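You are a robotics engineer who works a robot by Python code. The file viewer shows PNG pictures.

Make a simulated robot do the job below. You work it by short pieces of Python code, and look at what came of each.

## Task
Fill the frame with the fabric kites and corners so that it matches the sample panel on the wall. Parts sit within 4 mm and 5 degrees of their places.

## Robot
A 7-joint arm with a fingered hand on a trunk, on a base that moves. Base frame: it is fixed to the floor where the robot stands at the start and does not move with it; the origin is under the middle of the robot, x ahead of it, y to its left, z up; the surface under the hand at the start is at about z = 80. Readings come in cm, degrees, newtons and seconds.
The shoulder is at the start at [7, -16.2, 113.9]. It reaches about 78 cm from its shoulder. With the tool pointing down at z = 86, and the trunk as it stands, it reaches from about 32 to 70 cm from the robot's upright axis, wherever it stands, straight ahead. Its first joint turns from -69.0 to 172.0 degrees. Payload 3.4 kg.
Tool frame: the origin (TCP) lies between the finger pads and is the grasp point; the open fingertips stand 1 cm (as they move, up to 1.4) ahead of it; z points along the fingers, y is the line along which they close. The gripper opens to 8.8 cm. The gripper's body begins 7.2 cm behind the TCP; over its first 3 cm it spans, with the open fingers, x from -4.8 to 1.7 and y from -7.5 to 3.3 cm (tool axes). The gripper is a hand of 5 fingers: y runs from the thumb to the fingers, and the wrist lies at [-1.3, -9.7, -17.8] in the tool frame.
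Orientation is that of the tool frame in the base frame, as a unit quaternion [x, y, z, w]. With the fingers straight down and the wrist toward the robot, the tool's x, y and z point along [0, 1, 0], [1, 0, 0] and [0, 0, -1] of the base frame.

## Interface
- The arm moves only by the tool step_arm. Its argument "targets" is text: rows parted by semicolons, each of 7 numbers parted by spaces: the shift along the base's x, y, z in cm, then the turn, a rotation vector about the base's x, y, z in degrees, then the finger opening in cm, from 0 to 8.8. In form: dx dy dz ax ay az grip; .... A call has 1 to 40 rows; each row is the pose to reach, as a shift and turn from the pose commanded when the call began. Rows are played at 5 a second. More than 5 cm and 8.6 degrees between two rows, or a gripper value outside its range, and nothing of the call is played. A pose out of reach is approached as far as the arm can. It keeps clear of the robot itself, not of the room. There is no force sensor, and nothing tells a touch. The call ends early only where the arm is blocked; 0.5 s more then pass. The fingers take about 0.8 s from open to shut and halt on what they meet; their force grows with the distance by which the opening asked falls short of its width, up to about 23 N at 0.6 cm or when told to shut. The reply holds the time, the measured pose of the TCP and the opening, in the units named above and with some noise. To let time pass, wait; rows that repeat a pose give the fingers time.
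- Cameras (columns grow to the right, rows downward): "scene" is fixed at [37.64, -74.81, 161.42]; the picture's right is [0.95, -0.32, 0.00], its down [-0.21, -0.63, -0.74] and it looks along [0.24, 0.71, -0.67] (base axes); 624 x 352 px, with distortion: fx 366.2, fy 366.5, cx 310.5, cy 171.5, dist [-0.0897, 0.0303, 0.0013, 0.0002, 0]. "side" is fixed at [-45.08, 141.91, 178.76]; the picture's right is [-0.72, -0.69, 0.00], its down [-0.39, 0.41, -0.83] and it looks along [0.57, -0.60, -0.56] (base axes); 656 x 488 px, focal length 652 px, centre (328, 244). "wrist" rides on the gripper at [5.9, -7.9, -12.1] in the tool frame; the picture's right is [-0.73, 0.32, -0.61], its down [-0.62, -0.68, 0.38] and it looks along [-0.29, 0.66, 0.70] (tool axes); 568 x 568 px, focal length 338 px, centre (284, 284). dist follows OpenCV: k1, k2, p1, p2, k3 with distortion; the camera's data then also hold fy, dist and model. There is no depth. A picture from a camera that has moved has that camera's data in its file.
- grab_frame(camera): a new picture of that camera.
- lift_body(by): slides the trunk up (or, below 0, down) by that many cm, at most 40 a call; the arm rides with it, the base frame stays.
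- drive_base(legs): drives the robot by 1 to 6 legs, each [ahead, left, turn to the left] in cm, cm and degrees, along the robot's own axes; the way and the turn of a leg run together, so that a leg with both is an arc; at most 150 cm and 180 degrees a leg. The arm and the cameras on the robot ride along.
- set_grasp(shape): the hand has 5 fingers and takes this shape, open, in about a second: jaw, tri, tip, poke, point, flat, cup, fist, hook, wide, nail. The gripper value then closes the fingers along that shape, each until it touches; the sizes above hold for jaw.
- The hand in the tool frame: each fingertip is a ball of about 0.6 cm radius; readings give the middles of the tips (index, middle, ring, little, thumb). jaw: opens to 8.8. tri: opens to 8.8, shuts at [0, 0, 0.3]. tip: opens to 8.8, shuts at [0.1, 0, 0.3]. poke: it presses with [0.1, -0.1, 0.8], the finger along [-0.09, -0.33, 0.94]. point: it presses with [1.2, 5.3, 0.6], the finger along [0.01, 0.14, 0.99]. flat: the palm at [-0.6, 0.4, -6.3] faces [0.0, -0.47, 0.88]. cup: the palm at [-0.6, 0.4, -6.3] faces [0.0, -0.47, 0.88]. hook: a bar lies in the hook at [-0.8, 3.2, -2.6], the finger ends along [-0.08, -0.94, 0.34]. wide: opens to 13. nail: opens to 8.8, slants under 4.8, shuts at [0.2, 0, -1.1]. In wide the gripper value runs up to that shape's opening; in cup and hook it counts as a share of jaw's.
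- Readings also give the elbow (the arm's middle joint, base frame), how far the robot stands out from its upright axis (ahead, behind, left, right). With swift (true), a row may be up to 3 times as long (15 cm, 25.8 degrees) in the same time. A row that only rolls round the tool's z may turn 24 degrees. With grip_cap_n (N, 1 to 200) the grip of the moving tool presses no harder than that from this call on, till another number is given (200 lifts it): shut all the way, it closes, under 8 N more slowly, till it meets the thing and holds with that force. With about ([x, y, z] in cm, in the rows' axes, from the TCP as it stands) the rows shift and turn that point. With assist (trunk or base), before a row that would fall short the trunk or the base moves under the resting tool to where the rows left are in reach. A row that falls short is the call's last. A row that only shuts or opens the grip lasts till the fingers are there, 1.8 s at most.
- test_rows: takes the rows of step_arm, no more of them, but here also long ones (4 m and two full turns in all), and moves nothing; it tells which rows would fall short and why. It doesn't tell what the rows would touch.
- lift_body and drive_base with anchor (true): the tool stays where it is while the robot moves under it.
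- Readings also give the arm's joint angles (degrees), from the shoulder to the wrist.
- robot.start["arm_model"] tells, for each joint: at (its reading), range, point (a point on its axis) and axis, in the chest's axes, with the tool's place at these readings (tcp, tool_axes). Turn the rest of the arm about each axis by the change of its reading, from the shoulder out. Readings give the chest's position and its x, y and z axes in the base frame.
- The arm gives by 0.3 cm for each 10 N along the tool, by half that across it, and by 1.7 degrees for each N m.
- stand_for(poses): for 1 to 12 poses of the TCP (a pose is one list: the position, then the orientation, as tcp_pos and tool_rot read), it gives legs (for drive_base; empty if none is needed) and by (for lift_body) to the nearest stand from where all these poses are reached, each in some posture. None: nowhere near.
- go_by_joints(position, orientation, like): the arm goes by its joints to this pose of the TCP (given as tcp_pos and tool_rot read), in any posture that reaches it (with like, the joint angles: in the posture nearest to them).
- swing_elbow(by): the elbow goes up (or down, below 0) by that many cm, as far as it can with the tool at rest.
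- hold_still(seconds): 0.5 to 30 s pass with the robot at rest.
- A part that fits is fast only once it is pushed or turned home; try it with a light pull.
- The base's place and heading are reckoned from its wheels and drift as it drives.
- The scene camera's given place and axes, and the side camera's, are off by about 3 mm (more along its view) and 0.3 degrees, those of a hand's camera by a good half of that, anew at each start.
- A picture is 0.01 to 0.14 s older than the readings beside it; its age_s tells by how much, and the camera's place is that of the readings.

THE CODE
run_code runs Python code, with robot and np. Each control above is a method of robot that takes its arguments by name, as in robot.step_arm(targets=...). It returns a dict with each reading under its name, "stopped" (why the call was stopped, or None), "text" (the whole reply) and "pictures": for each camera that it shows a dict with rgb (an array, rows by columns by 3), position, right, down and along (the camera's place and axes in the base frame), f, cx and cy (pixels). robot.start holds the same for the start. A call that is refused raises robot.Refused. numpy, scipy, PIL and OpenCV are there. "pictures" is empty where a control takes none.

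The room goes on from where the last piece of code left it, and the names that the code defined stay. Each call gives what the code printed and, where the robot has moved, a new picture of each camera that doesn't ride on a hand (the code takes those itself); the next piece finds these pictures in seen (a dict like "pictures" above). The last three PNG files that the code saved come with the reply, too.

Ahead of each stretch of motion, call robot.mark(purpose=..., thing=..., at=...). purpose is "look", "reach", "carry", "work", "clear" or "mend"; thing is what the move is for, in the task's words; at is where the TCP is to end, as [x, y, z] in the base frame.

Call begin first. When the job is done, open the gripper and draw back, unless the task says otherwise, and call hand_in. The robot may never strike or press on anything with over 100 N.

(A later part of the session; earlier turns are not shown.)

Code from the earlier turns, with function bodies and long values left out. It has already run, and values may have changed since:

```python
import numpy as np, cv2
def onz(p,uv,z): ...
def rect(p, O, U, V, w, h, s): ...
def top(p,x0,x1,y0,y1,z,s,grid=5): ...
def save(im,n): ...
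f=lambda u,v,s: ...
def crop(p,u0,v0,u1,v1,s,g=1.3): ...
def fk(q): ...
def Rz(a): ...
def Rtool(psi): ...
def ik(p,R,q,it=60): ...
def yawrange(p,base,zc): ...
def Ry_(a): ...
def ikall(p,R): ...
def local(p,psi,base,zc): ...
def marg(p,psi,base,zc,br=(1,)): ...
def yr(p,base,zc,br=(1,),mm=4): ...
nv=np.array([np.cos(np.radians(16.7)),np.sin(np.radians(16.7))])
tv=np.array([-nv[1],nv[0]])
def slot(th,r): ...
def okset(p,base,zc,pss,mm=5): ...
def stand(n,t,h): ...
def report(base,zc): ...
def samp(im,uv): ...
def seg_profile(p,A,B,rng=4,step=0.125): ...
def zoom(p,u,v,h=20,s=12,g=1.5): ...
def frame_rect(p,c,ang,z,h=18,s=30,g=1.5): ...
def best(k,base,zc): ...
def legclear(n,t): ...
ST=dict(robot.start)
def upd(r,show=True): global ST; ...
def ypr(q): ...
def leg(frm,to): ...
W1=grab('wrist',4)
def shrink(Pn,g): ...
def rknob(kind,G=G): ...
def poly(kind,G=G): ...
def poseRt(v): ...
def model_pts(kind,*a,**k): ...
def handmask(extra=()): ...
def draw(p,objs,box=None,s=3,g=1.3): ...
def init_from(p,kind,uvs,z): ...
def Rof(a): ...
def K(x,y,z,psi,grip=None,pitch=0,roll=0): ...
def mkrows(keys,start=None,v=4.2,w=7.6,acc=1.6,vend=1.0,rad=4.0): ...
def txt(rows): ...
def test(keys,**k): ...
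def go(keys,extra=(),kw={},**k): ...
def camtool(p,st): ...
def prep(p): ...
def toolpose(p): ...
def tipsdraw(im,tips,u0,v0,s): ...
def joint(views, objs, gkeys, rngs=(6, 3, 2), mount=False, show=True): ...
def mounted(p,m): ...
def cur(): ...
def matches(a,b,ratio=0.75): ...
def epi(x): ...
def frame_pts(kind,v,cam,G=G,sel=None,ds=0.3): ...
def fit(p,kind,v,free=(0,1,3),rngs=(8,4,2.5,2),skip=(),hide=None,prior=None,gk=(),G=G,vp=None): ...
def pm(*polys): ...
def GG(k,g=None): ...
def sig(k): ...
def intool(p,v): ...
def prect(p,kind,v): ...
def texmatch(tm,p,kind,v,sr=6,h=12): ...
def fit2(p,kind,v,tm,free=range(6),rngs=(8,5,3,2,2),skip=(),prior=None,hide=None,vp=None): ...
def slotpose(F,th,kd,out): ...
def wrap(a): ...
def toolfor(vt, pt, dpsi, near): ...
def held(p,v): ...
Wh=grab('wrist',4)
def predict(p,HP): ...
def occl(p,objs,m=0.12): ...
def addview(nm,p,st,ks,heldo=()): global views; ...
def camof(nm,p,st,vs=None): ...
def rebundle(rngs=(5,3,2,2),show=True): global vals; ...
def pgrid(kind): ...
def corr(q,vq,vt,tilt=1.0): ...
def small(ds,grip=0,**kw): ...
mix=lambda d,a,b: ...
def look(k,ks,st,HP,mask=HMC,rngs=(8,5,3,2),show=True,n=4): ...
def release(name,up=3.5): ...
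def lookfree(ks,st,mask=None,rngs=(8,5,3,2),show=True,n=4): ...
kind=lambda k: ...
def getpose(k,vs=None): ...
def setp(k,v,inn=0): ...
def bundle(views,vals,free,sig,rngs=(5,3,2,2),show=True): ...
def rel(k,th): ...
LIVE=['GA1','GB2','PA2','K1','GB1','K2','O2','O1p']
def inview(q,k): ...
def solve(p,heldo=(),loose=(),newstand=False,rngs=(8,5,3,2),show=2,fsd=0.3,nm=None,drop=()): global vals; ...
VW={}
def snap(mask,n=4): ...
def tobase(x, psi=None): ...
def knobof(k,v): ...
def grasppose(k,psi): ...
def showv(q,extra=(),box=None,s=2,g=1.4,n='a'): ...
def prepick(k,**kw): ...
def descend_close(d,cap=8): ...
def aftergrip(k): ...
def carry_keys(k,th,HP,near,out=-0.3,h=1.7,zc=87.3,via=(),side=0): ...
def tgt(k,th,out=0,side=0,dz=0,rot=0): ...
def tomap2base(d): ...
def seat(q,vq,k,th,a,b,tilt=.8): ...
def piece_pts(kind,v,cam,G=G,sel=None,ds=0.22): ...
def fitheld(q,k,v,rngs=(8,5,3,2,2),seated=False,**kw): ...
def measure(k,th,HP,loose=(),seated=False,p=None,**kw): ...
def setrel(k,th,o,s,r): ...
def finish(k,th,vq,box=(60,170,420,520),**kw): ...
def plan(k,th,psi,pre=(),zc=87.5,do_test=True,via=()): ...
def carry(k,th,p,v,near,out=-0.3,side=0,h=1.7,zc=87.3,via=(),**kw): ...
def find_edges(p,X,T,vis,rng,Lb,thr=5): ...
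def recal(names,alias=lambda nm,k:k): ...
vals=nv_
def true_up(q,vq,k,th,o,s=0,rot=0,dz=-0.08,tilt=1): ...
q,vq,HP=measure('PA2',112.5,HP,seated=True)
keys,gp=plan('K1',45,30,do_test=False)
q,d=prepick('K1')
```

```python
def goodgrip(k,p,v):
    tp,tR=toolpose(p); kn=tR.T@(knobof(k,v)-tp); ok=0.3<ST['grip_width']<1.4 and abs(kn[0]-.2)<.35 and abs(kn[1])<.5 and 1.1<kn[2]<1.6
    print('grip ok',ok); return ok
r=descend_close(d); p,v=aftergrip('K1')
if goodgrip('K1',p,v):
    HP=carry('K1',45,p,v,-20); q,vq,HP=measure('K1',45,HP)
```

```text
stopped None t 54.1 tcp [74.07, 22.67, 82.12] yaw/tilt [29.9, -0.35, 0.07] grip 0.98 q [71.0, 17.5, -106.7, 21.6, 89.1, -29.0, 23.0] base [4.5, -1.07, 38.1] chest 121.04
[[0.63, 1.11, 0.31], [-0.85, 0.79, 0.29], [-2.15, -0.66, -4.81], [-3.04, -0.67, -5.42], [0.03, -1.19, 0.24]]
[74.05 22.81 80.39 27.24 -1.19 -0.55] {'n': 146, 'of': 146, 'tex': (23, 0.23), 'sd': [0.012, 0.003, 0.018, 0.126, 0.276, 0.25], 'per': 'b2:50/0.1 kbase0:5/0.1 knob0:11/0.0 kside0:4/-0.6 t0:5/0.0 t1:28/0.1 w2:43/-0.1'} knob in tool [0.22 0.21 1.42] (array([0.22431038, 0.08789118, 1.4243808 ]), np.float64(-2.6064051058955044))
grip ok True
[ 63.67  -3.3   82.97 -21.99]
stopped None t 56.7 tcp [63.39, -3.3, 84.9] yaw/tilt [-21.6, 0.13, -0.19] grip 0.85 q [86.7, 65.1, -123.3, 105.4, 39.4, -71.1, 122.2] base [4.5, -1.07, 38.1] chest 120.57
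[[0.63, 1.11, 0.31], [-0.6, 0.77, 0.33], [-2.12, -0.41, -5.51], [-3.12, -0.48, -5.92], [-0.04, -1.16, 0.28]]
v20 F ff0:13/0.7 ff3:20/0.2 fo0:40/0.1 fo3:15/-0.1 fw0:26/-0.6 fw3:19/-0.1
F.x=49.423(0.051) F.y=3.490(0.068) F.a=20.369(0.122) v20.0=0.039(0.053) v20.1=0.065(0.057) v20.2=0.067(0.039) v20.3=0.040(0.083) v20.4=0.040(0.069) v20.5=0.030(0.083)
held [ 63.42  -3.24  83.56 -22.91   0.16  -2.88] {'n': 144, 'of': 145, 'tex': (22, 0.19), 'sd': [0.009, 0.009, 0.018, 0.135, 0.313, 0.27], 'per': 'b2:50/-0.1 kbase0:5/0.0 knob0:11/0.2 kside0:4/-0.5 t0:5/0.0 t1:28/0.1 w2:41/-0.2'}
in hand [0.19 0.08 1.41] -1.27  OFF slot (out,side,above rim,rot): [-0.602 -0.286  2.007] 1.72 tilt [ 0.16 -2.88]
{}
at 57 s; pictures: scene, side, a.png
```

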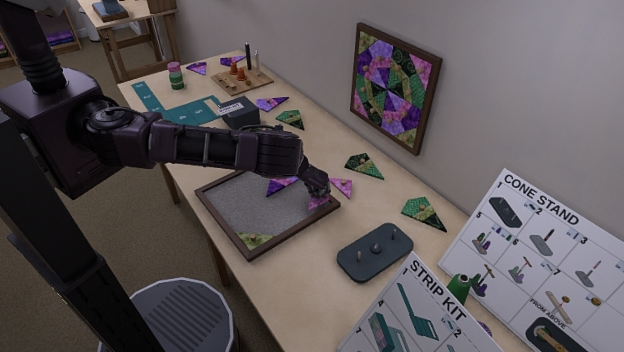

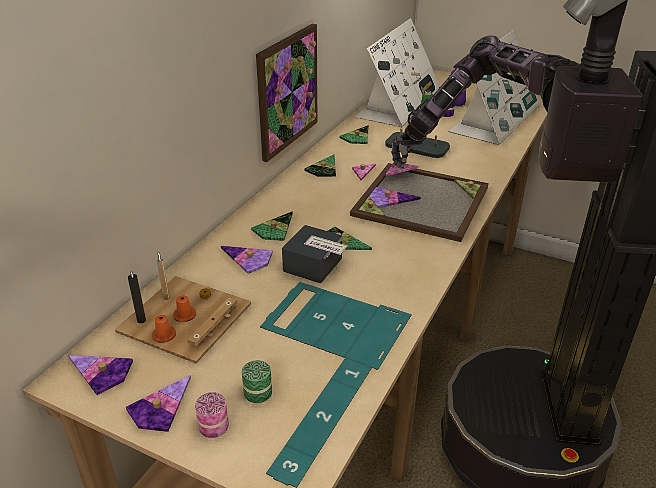

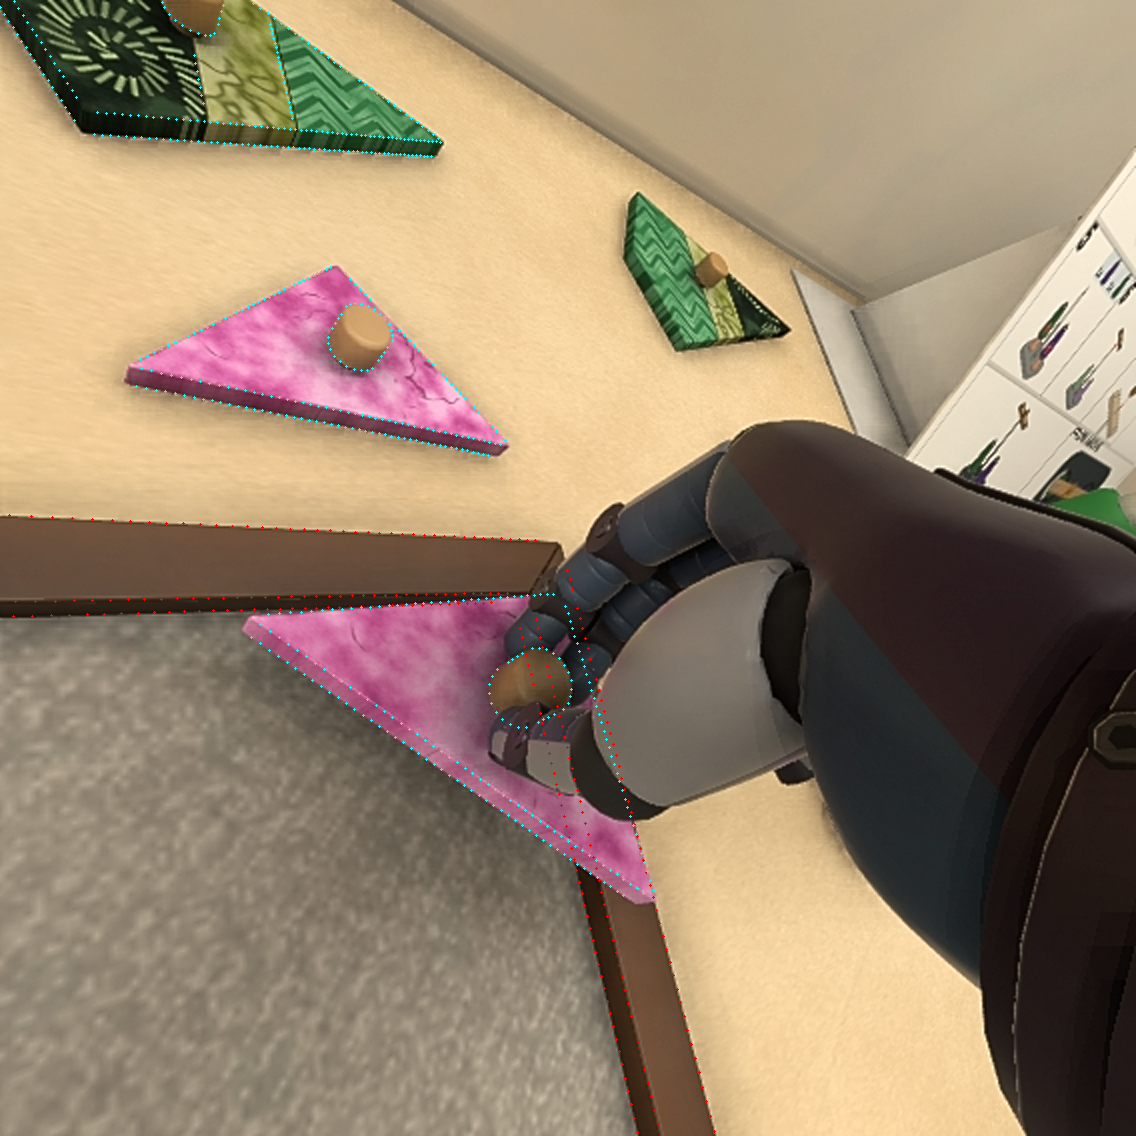

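```python
v=init_from(q,'k',[f(790,329,2),f(638,192,2),f(627,252,2),f(681,345,2)],80.69); v,i=fit(q,'k',v,rngs=(5,3,2)); print(v.round(2),i); setp('GA2',v); LIVE.append('GA2')
r=seat(q,vq,'K1',45,(-.25,0),(.2,0),tilt=1); q,vq,HP=measure('K1',45,HP,seated=True)
```

```text
[ 92.47 -15.96  80.69 107.49   0.     0.  ] {'n': 237, 'of': 243, 'rms': 0.33, 'sd': [0.01, 0.009, 0.107], 'per': 'b1:17/0.0 b2:19/-0.1 b3:42/0.1 kbase0:6/-0.2 knob0:11/-0.2 kside0:8/-0.0 l1:14/0.9 l2:13/0.9 t0:32/0.1 w1:17/-0.0 w2:19/-0.0 w3:39/-0.1'}
[ 0.4   0.06 -1.77  2.57 -1.31 -1.72] [ 0.81 -0.13 -2.1   2.57 -1.31 -1.72]
stopped None t 58.4 tcp [64.24, -3.41, 82.9] yaw/tilt [-23.42, -0.43, 2.32] grip 0.93 q [82.7, 63.9, -122.6, 101.3, 36.7, -67.2, 126.3] base [4.49, -1.07, 38.1] chest 120.46
v21 F ff0:11/0.5 ff3:15/0.3 fo0:38/-0.0 fo3:20/-0.1 fw0:11/-1.0 fw3:15/-0.1
F.x=49.419(0.046) F.y=3.441(0.064) F.a=20.466(0.115) v21.0=-0.043(0.049) v21.1=0.070(0.053) v21.2=-0.159(0.033) v21.3=0.041(0.064) v21.4=0.051(0.060) v21.5=0.022(0.075)
held [ 64.33  -3.38  81.51 -24.88  -1.04  -0.51] {'n': 96, 'of': 96, 'tex': (22, 0.2), 'sd': [0.01, 0.01, 0.02, 0.135, 0.336, 0.276], 'per': 'kbase0:5/0.0 knob0:11/0.1 kside0:4/-0.3 t0:5/-0.0 t1:28/0.1 w2:43/-0.1'}
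in hand [0.16 0.06 1.38] -1.54  OFF slot (out,side,above rim,rot): [ 0.264 -0.011 -0.044] -0.35 tilt [-1.04 -0.51]
{}
at 58 s; pictures: scene, side, a.png
```

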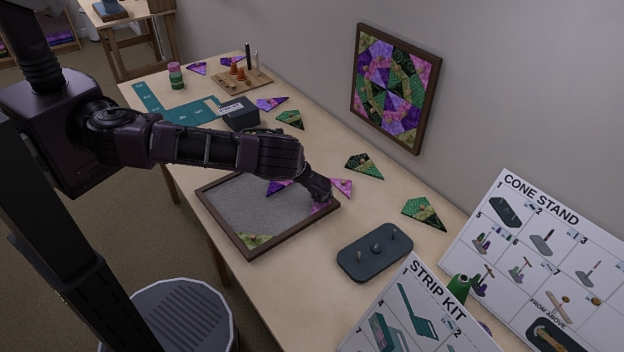

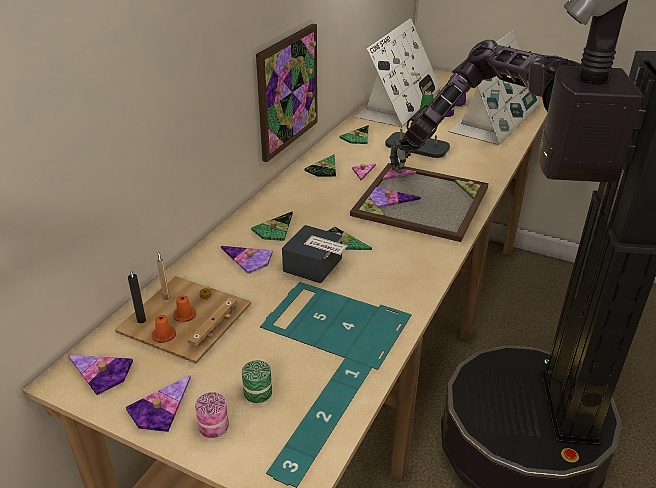

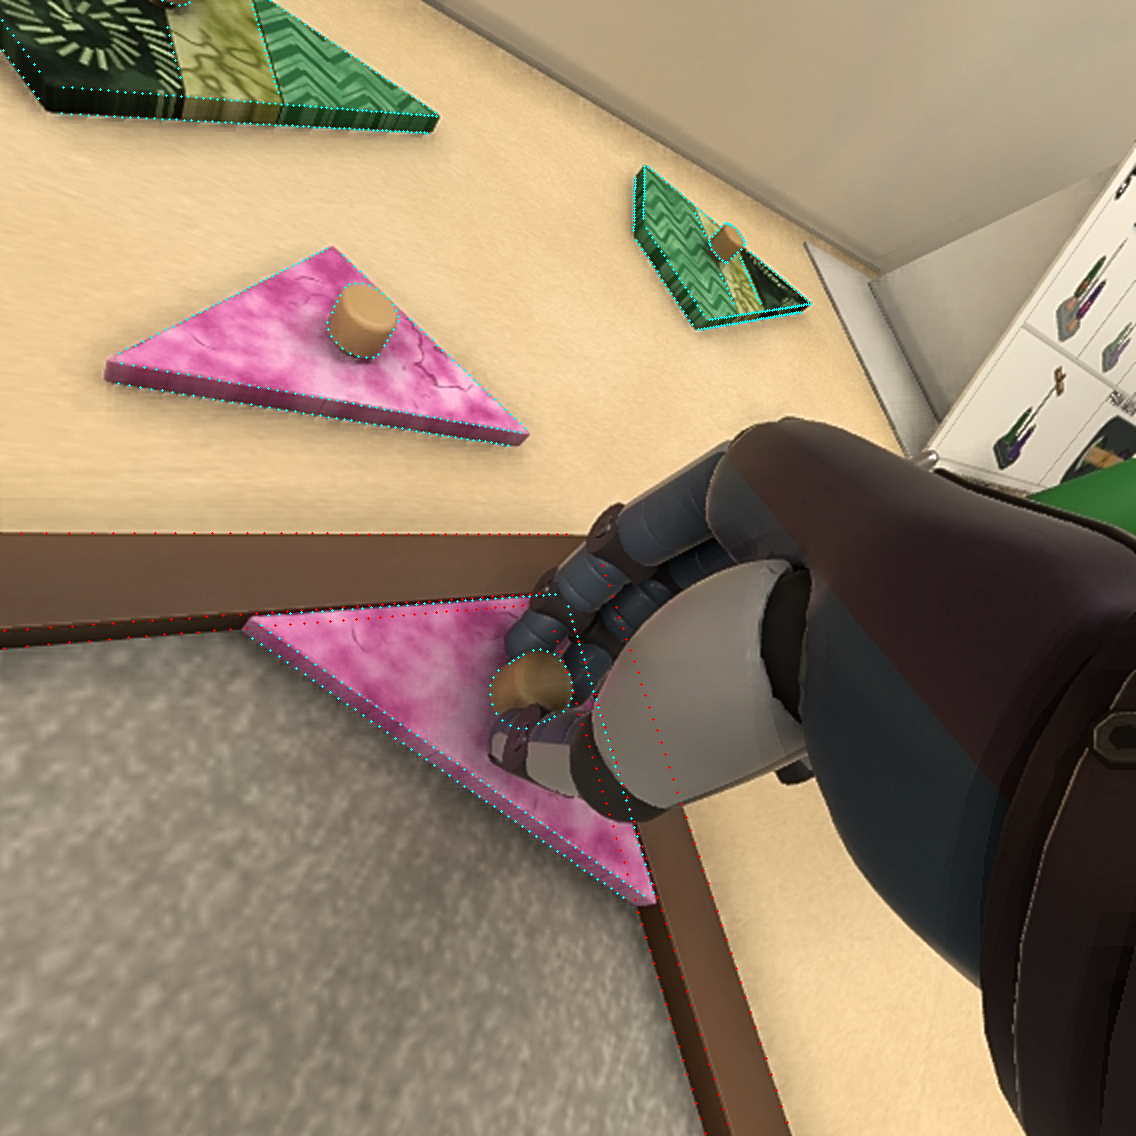

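```python
q=finish('K1',45,vq)
for ps in(-10,5,20,35): keys,gp=plan('K2',225,ps)
```

```text
stopped None t 60.5 tcp [64.41, -3.49, 86.39] yaw/tilt [-23.26, -0.14, 2.51] grip 3.29 q [87.0, 67.4, -120.6, 106.0, 39.3, -71.3, 121.8] base [4.49, -1.07, 38.1] chest 120.46
v22 F ff0:12/0.8 ff3:18/0.3 fo0:38/0.2 fo3:27/-0.0 fw0:37/-0.3 fw3:29/-0.1
F.x=49.486(0.045) F.y=3.461(0.062) F.a=20.332(0.106) v22.0=-0.087(0.049) v22.1=-0.011(0.055) v22.2=-0.050(0.029) v22.3=0.011(0.062) v22.4=0.013(0.053) v22.5=0.006(0.076)
before [ 0.264 -0.011 -0.345] {'K1p': [0.239, 0.013, 0.04]}
free fit [ 64.36  -3.35  81.48 -24.71  -0.33  -0.24] [ 64.37  -3.36  81.46 -24.63   0.     0.  ]
K2 psi -10 -> 128 margins 32 20
13 rows: every row is in reach
fingertips at the last pose, as now bent (base frame): [[32.8, 11.7, 82.4], [33.8, 12.7, 82.4], [36.7, 11.2, 87.3], [37.5, 11.7, 87.8], [36.1, 8.6, 82.3]]
K2 psi 5 -> 143 margins 40 25
13 rows: every row is in reach
fingertips at the last pose, as now bent (base frame): [[32.5, 11.2, 82.4], [33.3, 12.4, 82.4], [36.4, 11.7, 87.3], [37.1, 12.4, 87.8], [36.5, 9.0, 82.3]]
K2 psi 20 -> 158 margins 48 29
14 rows: would fall short: row 13 (row 13: joint 4 at its end (1 is at the shoulder); short by 2.6 cm and 270.0 degrees; another posture of the arm reaches the last pose; with assist the robot looks for a place from which the rows are in reach)
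fingertips at the last pose, as now bent (base frame): [[32.4, 10.6, 82.4], [32.8, 11.9, 82.4], [36.0, 12.1, 87.3], [36.5, 12.9, 87.8], [36.8, 9.5, 82.3]]
K2 psi 35 -> 173 margins 55 28
15 rows: would fall short: row 13, 14, 15 (row 13: joint 4 at its end (1 is at the shoulder); short by 3.1 cm and 246.0 degrees; another posture of the arm reaches the last pose; with assist the robot looks for a place from which the rows are in reach)
fingertips at the last pose, as now bent (base frame): [[32.4, 10.0, 82.4], [32.5, 11.4, 82.4], [35.5, 12.4, 87.3], [35.8, 13.3, 87.8], [37.0, 10.1, 82.3]]
at 60 s; pictures: scene, side, a.png
```

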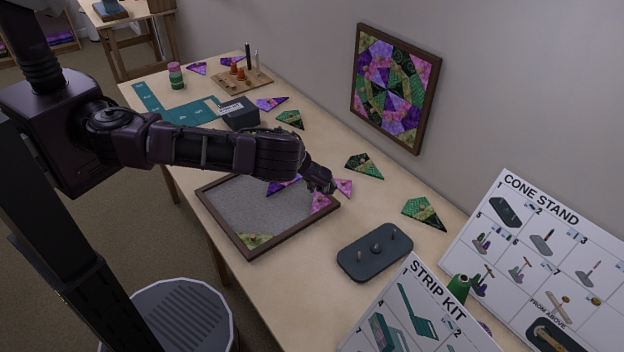

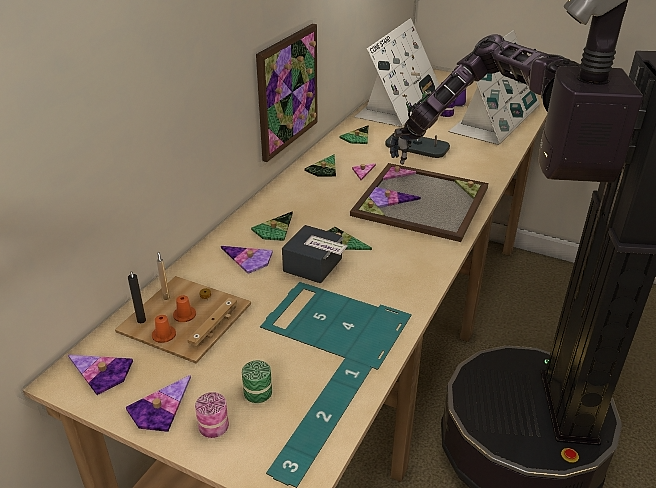

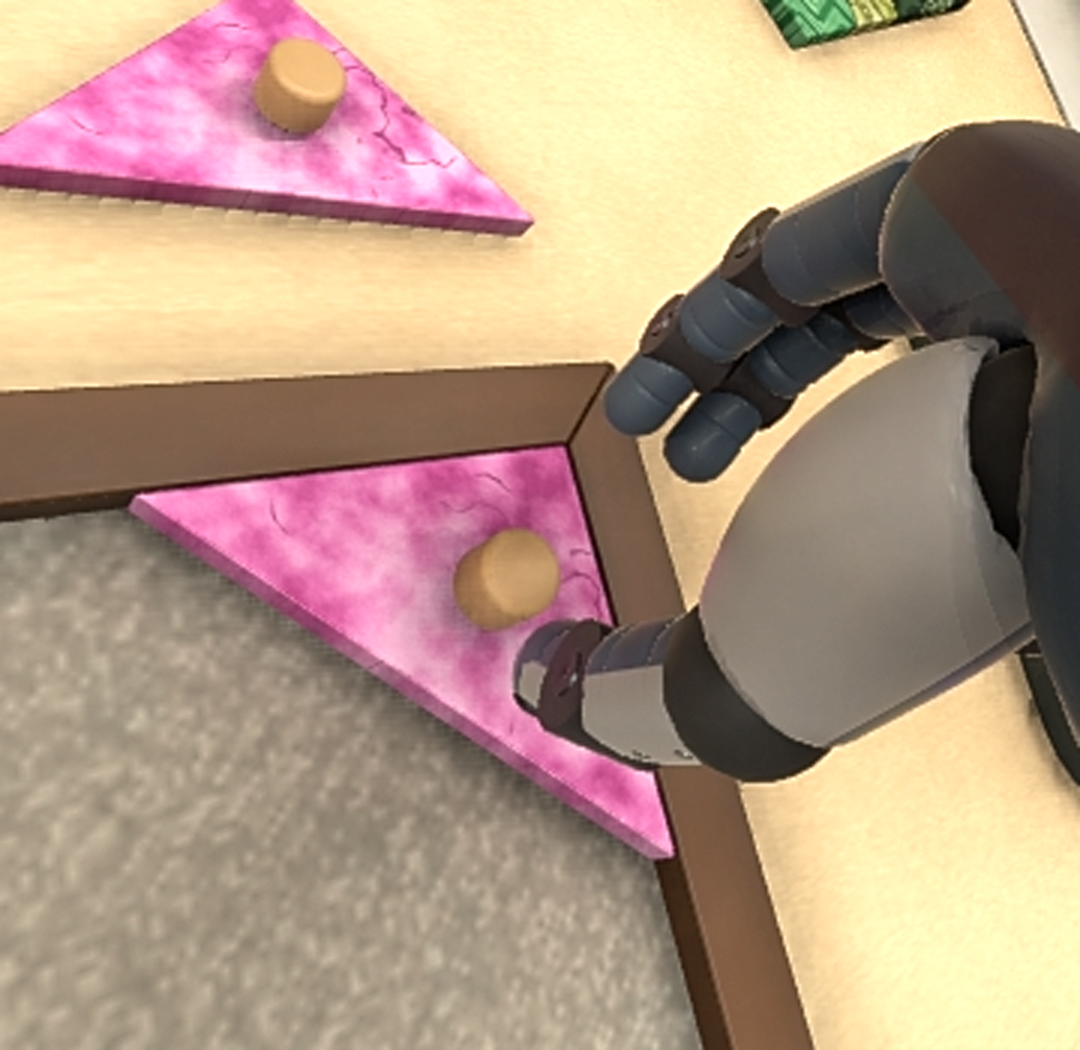

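```python
KT=np.array([0.2,-0.08,1.33])
keys,gp=plan('K2',225,-10,do_test=False,zc=86.6)
robot.mark(purpose='reach',thing='pink corner',at=gp[:3].round(1).tolist()); r=go(keys); q,d=prepick('K2')
```

```text
K2 psi -10 -> 128 margins 32 20
stopped None t 62.1 tcp [74.16, 1.77, 85.79] yaw/tilt [-9.98, 0.25, 0.06] grip 3.47 q [86.8, 52.8, -121.5, 75.0, 52.1, -51.6, 96.5] base [4.49, -1.07, 38.1] chest 120.31
v23 F fb0:39/-1.2 fi0:17/0.1 fo3:8/-0.0 fv0:39/0.1 fw3:2/0.0
F.x=49.454(0.063) F.y=3.454(0.083) F.a=20.363(0.117) v23.0=-0.011(0.063) v23.1=-0.042(0.064) v23.2=0.008(0.030) v23.3=-0.023(0.074) v23.4=0.054(0.073) v23.5=-0.025(0.089)
K2 [74.02  1.8  80.69 17.42  0.    0.  ] [74.03  1.79 80.68 17.42  0.    0.  ] {'n': 116, 'of': 116, 'rms': 0.16, 'sd': [0.014, 0.011, 0.028, 0.092], 'per': 'kbase0:10/0.3 knob0:12/0.2 kside0:8/-0.2 s2:30/0.0 t0:21/-0.0 t1:35/-0.0'}
move [ 0.17 -0.06 -3.75 -0.03 -0.14  0.  ]
at 62 s; pictures: scene, side, a.png
```

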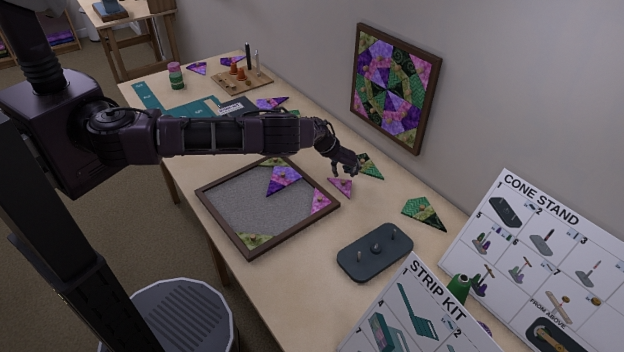

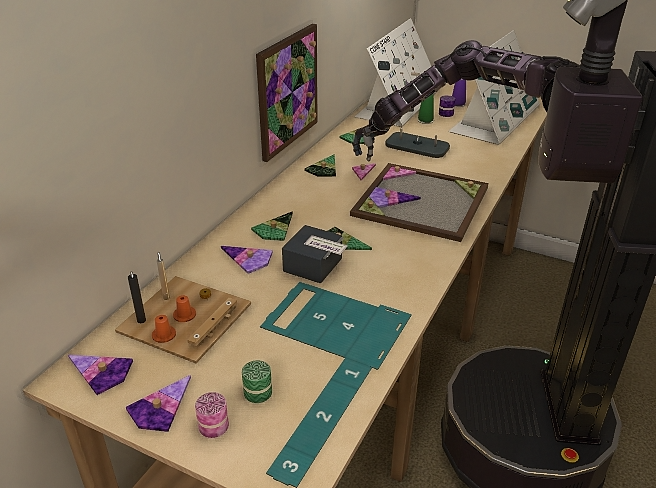

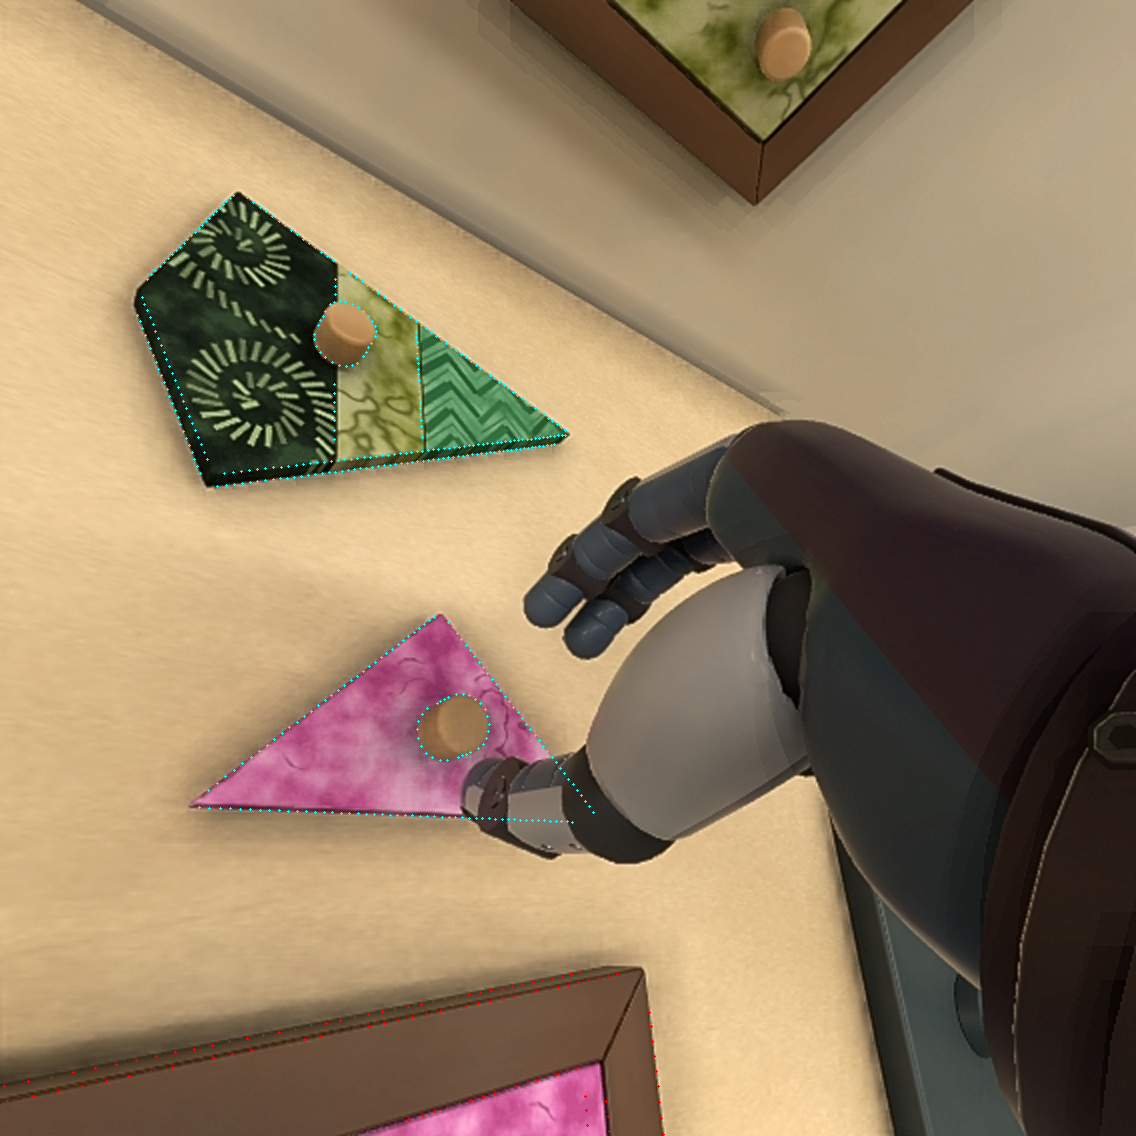

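```python
r=descend_close(d); p,v=aftergrip('K2')
if goodgrip('K2',p,v):
    keys,tt=carry_keys('K2',225,held(p,v),128); rr=test(keys)
    if 'every row' in rr['text']:
        HP=carry('K2',225,p,v,128); q,vq,HP=measure('K2',225,HP)
```

```text
stopped None t 64.7 tcp [74.26, 1.68, 82.06] yaw/tilt [-10.14, 0.09, 0.07] grip 0.59 q [80.8, 49.8, -120.6, 69.1, 50.3, -47.5, 98.5] base [4.5, -1.07, 38.1] chest 120.31
[[0.82, 1.0, 0.42], [-0.67, 1.0, 0.32], [-2.17, -0.62, -4.83], [-2.91, -0.7, -5.27], [-0.09, -1.17, 0.32]]
[74.34  1.82 80.76 20.01 -0.05  0.08] {'n': 80, 'of': 80, 'tex': (27, 0.31), 'sd': [0.015, 0.011, 0.025, 0.099, 0.262, 0.357], 'per': 'kbase0:5/0.2 knob0:10/0.1 kside0:4/0.0 s1:35/0.3 s2:24/-0.1 t0:2/0.1'} knob in tool [0.17 0.18 1.38] (array([0.11393146, 0.0719805 , 1.37722332]), np.float64(30.078814159003628))
grip ok True
22 rows: every row is in reach
fingertips at the last pose, as now bent (base frame): [[34.0, 10.4, 84.2], [35.3, 11.3, 84.3], [37.3, 10.7, 89.4], [38.1, 11.2, 89.9], [36.0, 9.1, 84.3]]
[ 35.2   10.06  82.93 125.28]
stopped None t 69.6 tcp [35.36, 9.98, 84.75] yaw/tilt [125.28, -0.55, -0.17] grip 0.44 q [82.6, 58.0, -125.2, 127.0, 70.9, -24.3, -17.9] base [4.5, -1.07, 38.1] chest 120.33
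[[0.82, 1.0, 0.42], [-0.79, 0.81, 0.35], [-2.09, -0.41, -5.5], [-3.12, -0.55, -5.93], [-0.04, -1.18, 0.36]]
v24 F ff1:34/0.2 fi2:37/0.3 fo1:51/0.1 fo2:36/-0.2 fw1:44/-0.3
F.x=49.584(0.098) F.y=3.375(0.110) F.a=20.339(0.115) v24.0=-0.014(0.095) v24.1=0.009(0.095) v24.2=-0.168(0.055) v24.3=0.055(0.092) v24.4=-0.066(0.077) v24.5=0.004(0.097)
held [ 35.35   9.84  83.22 155.32   1.3   -2.49] {'n': 80, 'of': 81, 'tex': (25, 0.3), 'sd': [0.005, 0.018, 0.026, 0.107, 0.284, 0.368], 'per': 'kbase0:5/0.2 knob0:10/0.1 kside0:4/-0.2 s1:35/0.2 s2:24/-0.2 t0:2/-0.2'}
in hand [0.08 0.08 1.39] 30.29  OFF slot (out,side,above rim,rot): [-0.496  0.062  1.672] -0.02 tilt [ 1.3  -2.49]
{}
at 70 s; pictures: scene, side, a.png
```

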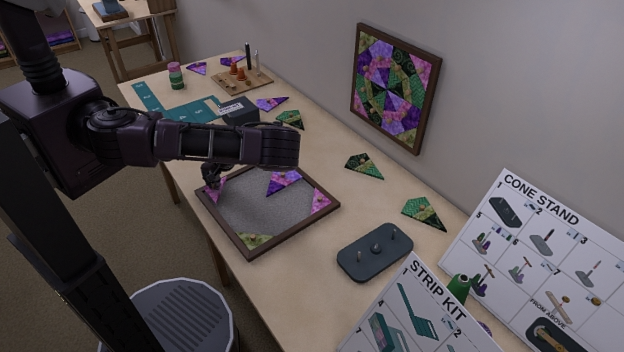

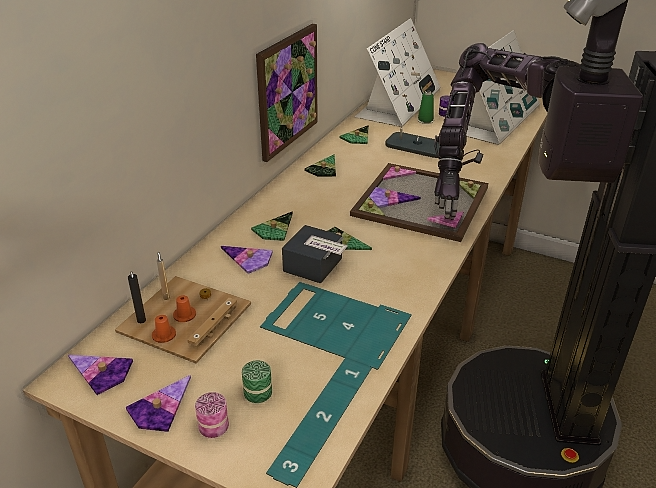

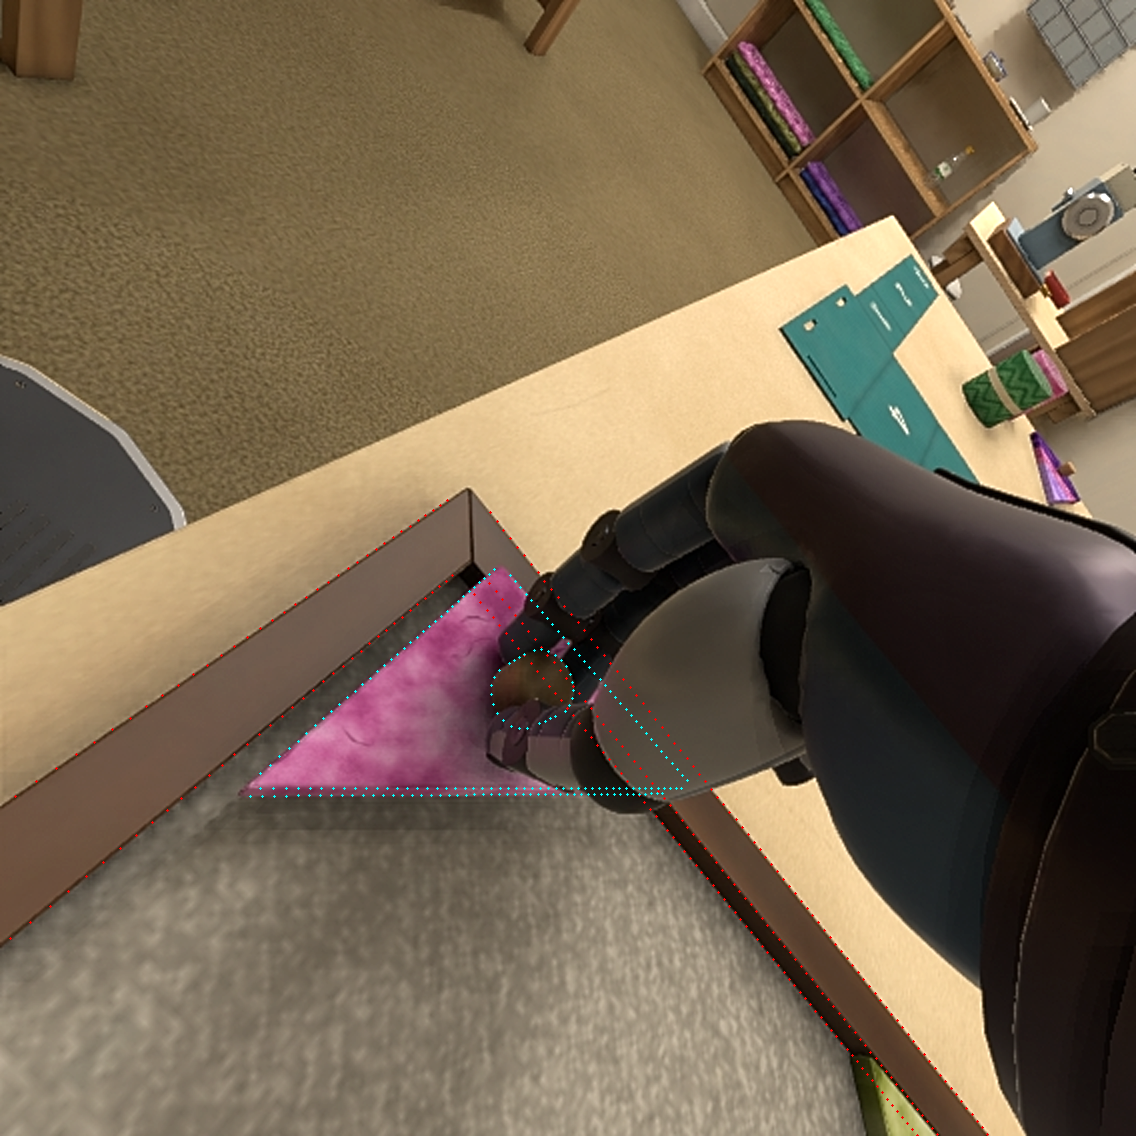

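```python
vals.update({'F.x':49.46,'F.y':3.46,'F.a':20.35})
q,vq,HP=measure('K2',225,HP,fsd=.06)
r=seat(q,vq,'K2',225,(-.25,0),(.18,0),tilt=.9); q,vq,HP=measure('K2',225,HP,seated=True,fsd=.08)
```

```text
v25 F ff1:34/0.2 fi2:36/0.3 fo1:51/0.1 fo2:36/-0.2 fw1:44/-0.3
F.x=49.493(0.052) F.y=3.443(0.053) F.a=20.350(0.071) v25.0=-0.092(0.055) v25.1=0.048(0.064) v25.2=-0.148(0.054) v25.3=0.072(0.089) v25.4=-0.054(0.074) v25.5=0.018(0.074)
held [ 35.27   9.89  83.25 155.35   1.26  -2.5 ] {'n': 81, 'of': 81, 'tex': (25, 0.31), 'sd': [0.005, 0.018, 0.026, 0.107, 0.285, 0.367], 'per': 'kbase0:5/0.1 knob0:11/0.1 kside0:4/-0.2 s1:35/0.2 s2:24/-0.2 t0:2/-0.3'}
in hand [0.08 0.08 1.39] 30.3  OFF slot (out,side,above rim,rot): [-0.513  0.078  1.696] -0.0 tilt [ 1.26 -2.5 ]
{}
[-0.16  0.22 -1.45 -1.57  1.97 -0.02] [-0.55  0.4  -1.78 -1.57  1.97 -0.02]
stopped None t 71.6 tcp [34.77, 10.47, 82.95] yaw/tilt [125.16, -0.22, 2.21] grip 0.55 q [78.2, 55.2, -123.0, 122.9, 74.2, -24.0, -20.5] base [4.5, -1.07, 38.1] chest 120.45
v26 F ff1:36/0.2 fi2:24/0.5 fo1:39/0.1 fo2:35/-0.2 fw1:42/-0.3
F.x=49.501(0.063) F.y=3.404(0.066) F.a=20.362(0.084) v26.0=-0.012(0.064) v26.1=0.061(0.070) v26.2=-0.178(0.050) v26.3=0.070(0.090) v26.4=-0.081(0.077) v26.5=0.008(0.081)
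held [ 34.79  10.28  81.41 156.65  -0.45   0.21] {'n': 74, 'of': 77, 'tex': (24, 0.21), 'sd': [0.005, 0.016, 0.025, 0.075, 0.317, 0.439], 'per': 'kbase0:5/0.1 knob0:8/-0.2 kside0:4/-0.3 t0:2/-0.6 w1:35/0.1 w2:20/-0.1'}
in hand [0.09 0.02 1.39] 31.56  OFF slot (out,side,above rim,rot): [ 0.112 -0.116 -0.137] 1.29 tilt [-0.45  0.21]
{}
at 72 s; pictures: scene, side, a.png
```

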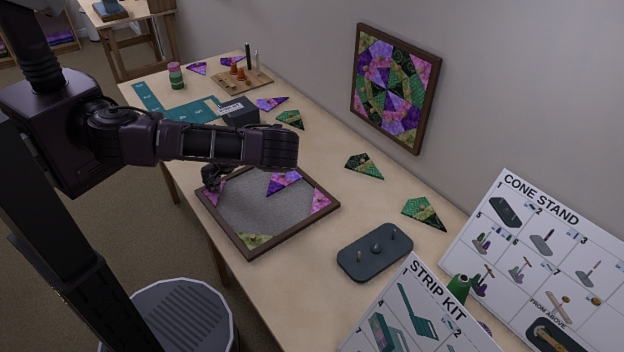

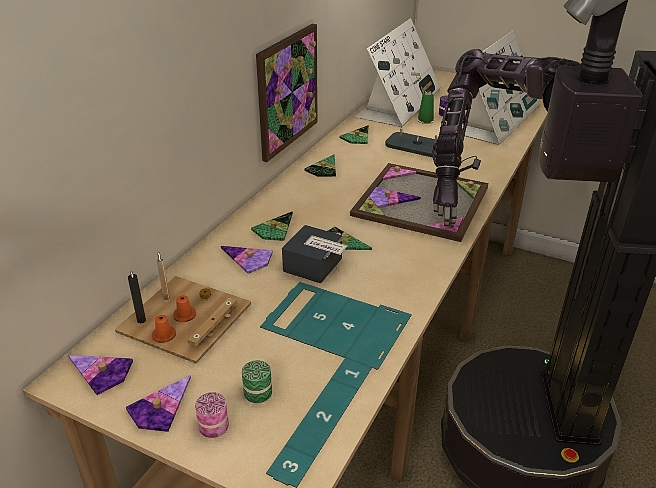

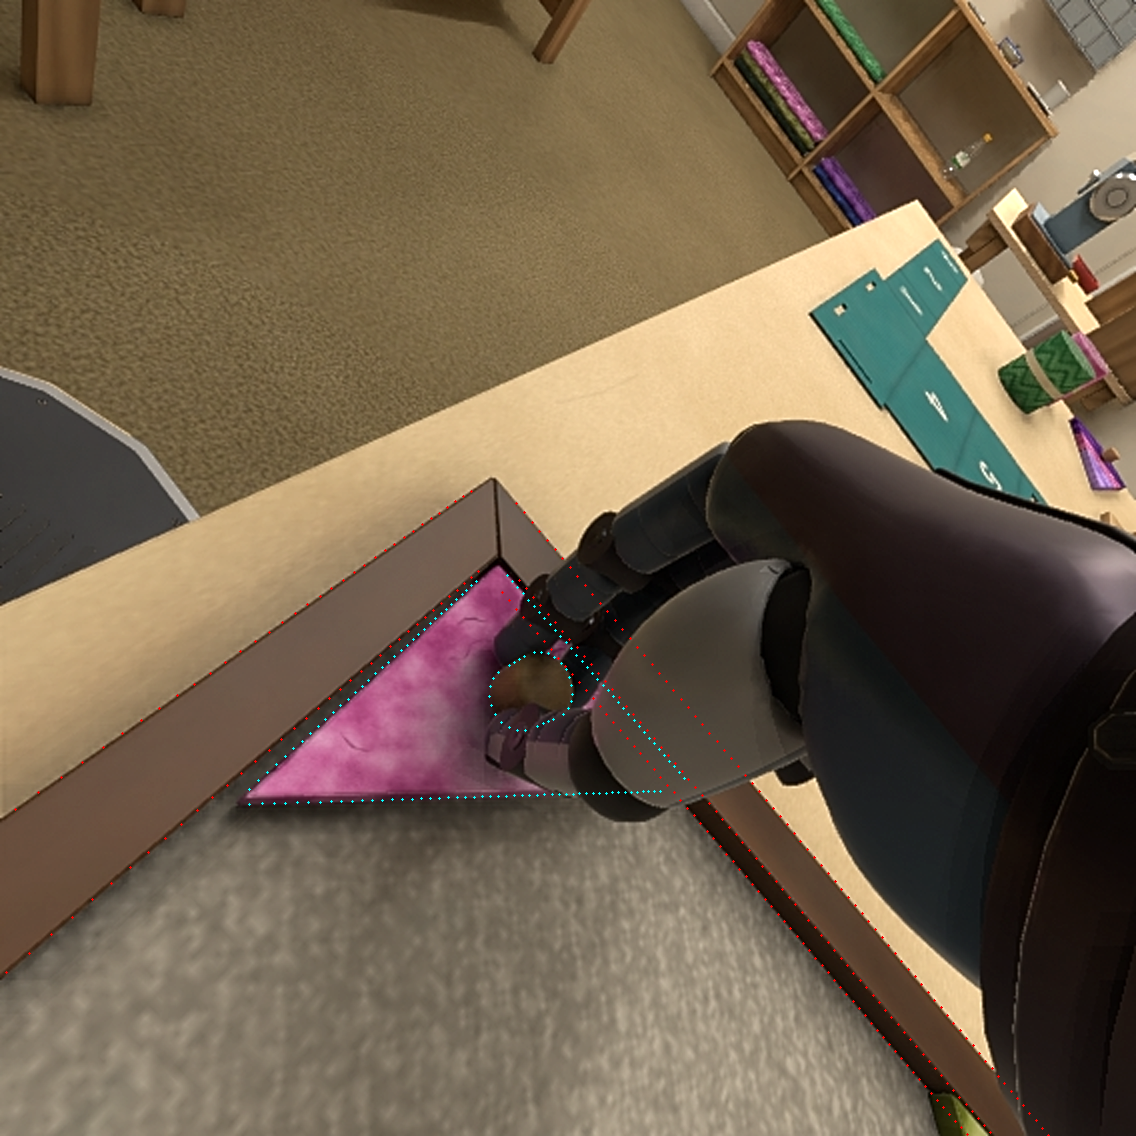

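```python
r=true_up(q,vq,'K2',225,.2,dz=-.12,tilt=0); q,vq,HP=measure('K2',225,HP,seated=True,fsd=.1)
```

```text
[-0.13 -0.07  0.02  0.    0.   -1.29]
stopped None t 73.0 tcp [34.63, 10.45, 82.95] yaw/tilt [123.96, -0.45, 2.26] grip 0.56 q [77.1, 55.8, -122.2, 123.5, 71.4, -24.2, -17.4] base [4.5, -1.07, 38.1] chest 120.45
v27 F ff1:36/0.1 fi2:11/0.3 fo1:38/0.1 fo2:35/-0.1 fw1:41/-0.3
F.x=49.454(0.072) F.y=3.410(0.076) F.a=20.437(0.092) v27.0=0.047(0.072) v27.1=-0.006(0.076) v27.2=-0.125(0.051) v27.3=0.040(0.091) v27.4=-0.048(0.077) v27.5=-0.037(0.085)
held [ 34.59  10.22  81.39 155.71  -0.24  -0.21] {'n': 73, 'of': 75, 'tex': (24, 0.24), 'sd': [0.005, 0.017, 0.025, 0.076, 0.312, 0.455], 'per': 'kbase0:5/0.1 knob0:10/-0.1 kside0:4/-0.2 t0:2/-0.5 w1:35/0.1 w2:17/-0.3'}
in hand [0.07 0.02 1.37] 31.77  OFF slot (out,side,above rim,rot): [ 0.222 -0.017 -0.162] 0.27 tilt [-0.24 -0.21]
{}
at 73 s; pictures: scene, side, a.png
```

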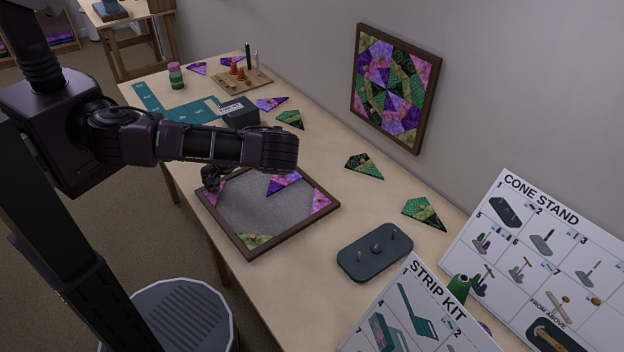

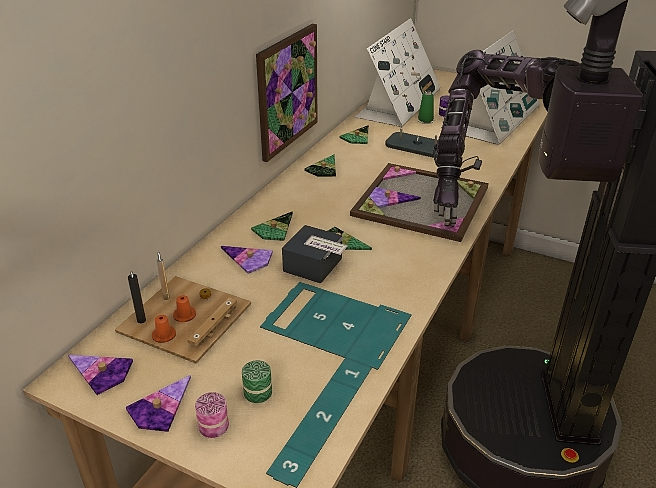

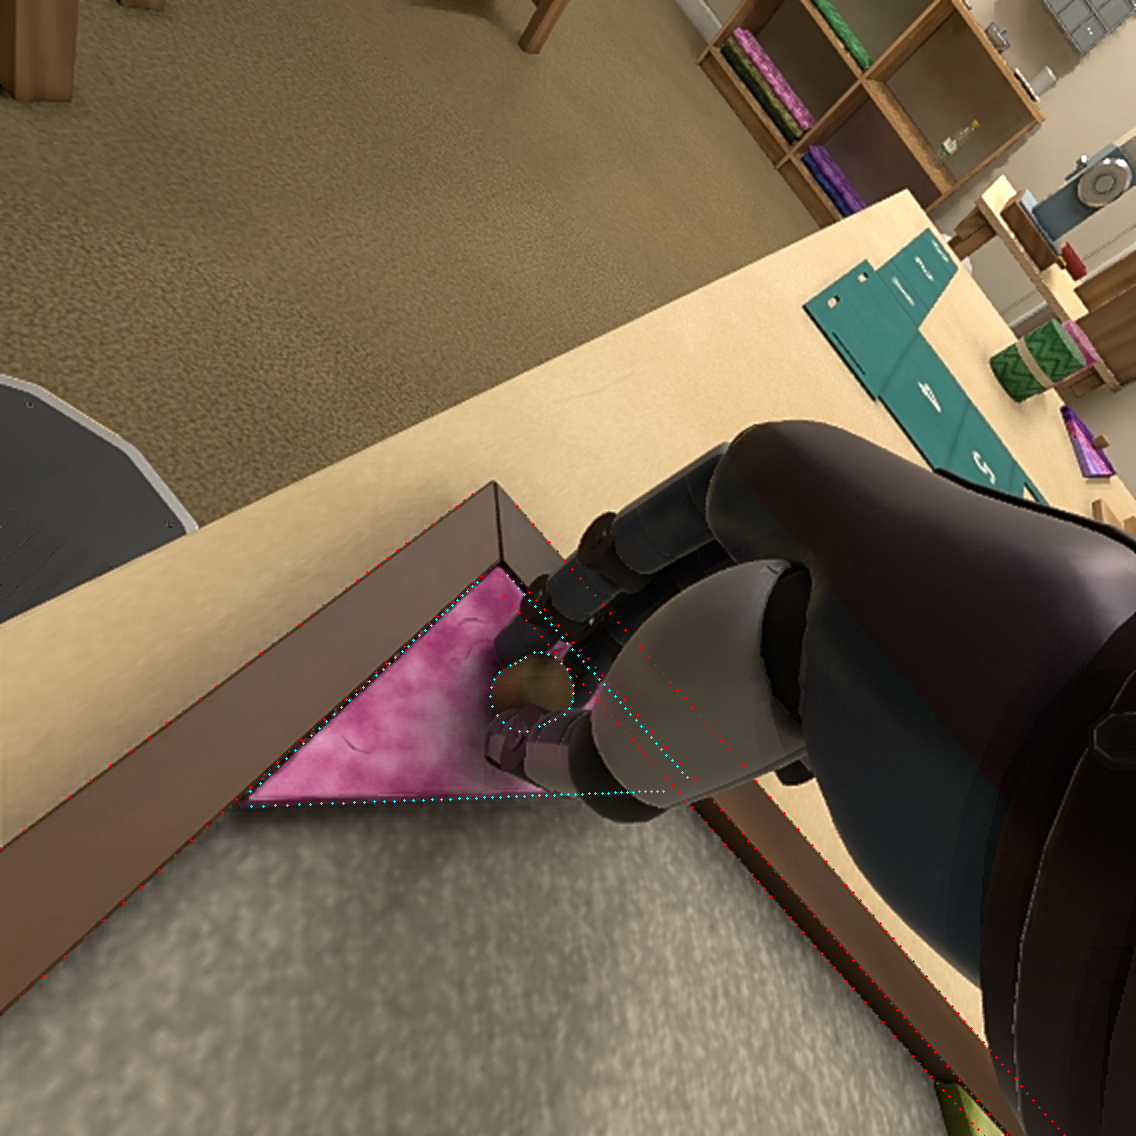

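```python
q=finish('K2',225,vq)
print('other table legs',onz(q,[f(30,100,2)],0), onz(camof('v8',VW['v8'][0],'s1'),[f(70,108,2),f(205,45,2),f(597,135,2)],0))
q4=camof('v4',Wh,'s1'); q1=camof('v1',W1,'s1'); nt=lambda X:np.round([X[...,:2]@nv,X[...,:2]@tv],1).T
print('box foot',nt(onz(q4,[f(332,65,2)],79.92)),nt(onz(q1,[f(451,622,2),f(361,493,2)],79.92)),'top',nt(onz(q1,[f(397,450,2),f(503,406,2),f(493,590,2)],86.8)),'knob',nt(knobof('GB1',getpose('GB1'))))
for ps in(25,35,45): keys,gp=plan('GB1',67.5,ps)
```

```text
stopped None t 75.1 tcp [34.69, 10.36, 86.44] yaw/tilt [124.07, -0.45, 2.26] grip 3.32 q [82.0, 58.5, -120.8, 128.6, 74.9, -28.4, -17.1] base [4.49, -1.07, 38.1] chest 120.44
v28 F ff1:35/0.1 fi2:35/1.3 fo1:60/0.1 fo2:35/-0.2 fw1:57/-0.4
F.x=49.544(0.103) F.y=3.371(0.112) F.a=20.447(0.118) v28.0=-0.004(0.098) v28.1=0.002(0.098) v28.2=-0.143(0.055) v28.3=0.039(0.092) v28.4=-0.074(0.083) v28.5=0.000(0.099)
before [ 0.222 -0.017  0.269] {'K2p': [0.177, 0.02, 0.649]}
free fit [ 34.69  10.17  81.35 155.75  -0.38  -0.79] [ 34.7   10.13  81.46 156.1    0.     0.  ]
other table legs [[-89.87198987  34.52755261   0.        ]] [[ -86.93683411   35.75282195    0.        ]
 [-117.83152384   60.2092628     0.        ]
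 [-160.73884161  189.54971079    0.        ]]
box foot [[67.  26.4]] [[56.3 26. ]
 [56.2 37.7]] top [[55.7 37.6]
 [67.1 37.9]
 [55.8 26.2]] knob [60.6 19.3]
GB1 psi 25 -> 2 margins 25 17
13 rows: every row is in reach
fingertips at the last pose, as now bent (base frame): [[61.6, 3.9, 82.4], [61.7, 2.5, 82.4], [58.9, 1.0, 87.3], [58.8, 0.1, 87.9], [57.1, 3.0, 82.4]]
GB1 psi 35 -> 12 margins 30 24
13 rows: every row is in reach
fingertips at the last pose, as now bent (base frame): [[61.4, 4.3, 82.4], [61.8, 2.9, 82.4], [59.3, 0.9, 87.3], [59.4, 0.0, 87.9], [57.2, 2.6, 82.4]]
GB1 psi 45 -> 22 margins 35 30
12 rows: every row is in reach
fingertips at the last pose, as now bent (base frame): [[61.2, 4.6, 82.4], [61.8, 3.4, 82.4], [59.7, 1.0, 87.3], [59.9, 0.1, 87.9], [57.3, 2.3, 82.4]]
at 75 s; pictures: scene, side, a.png
```

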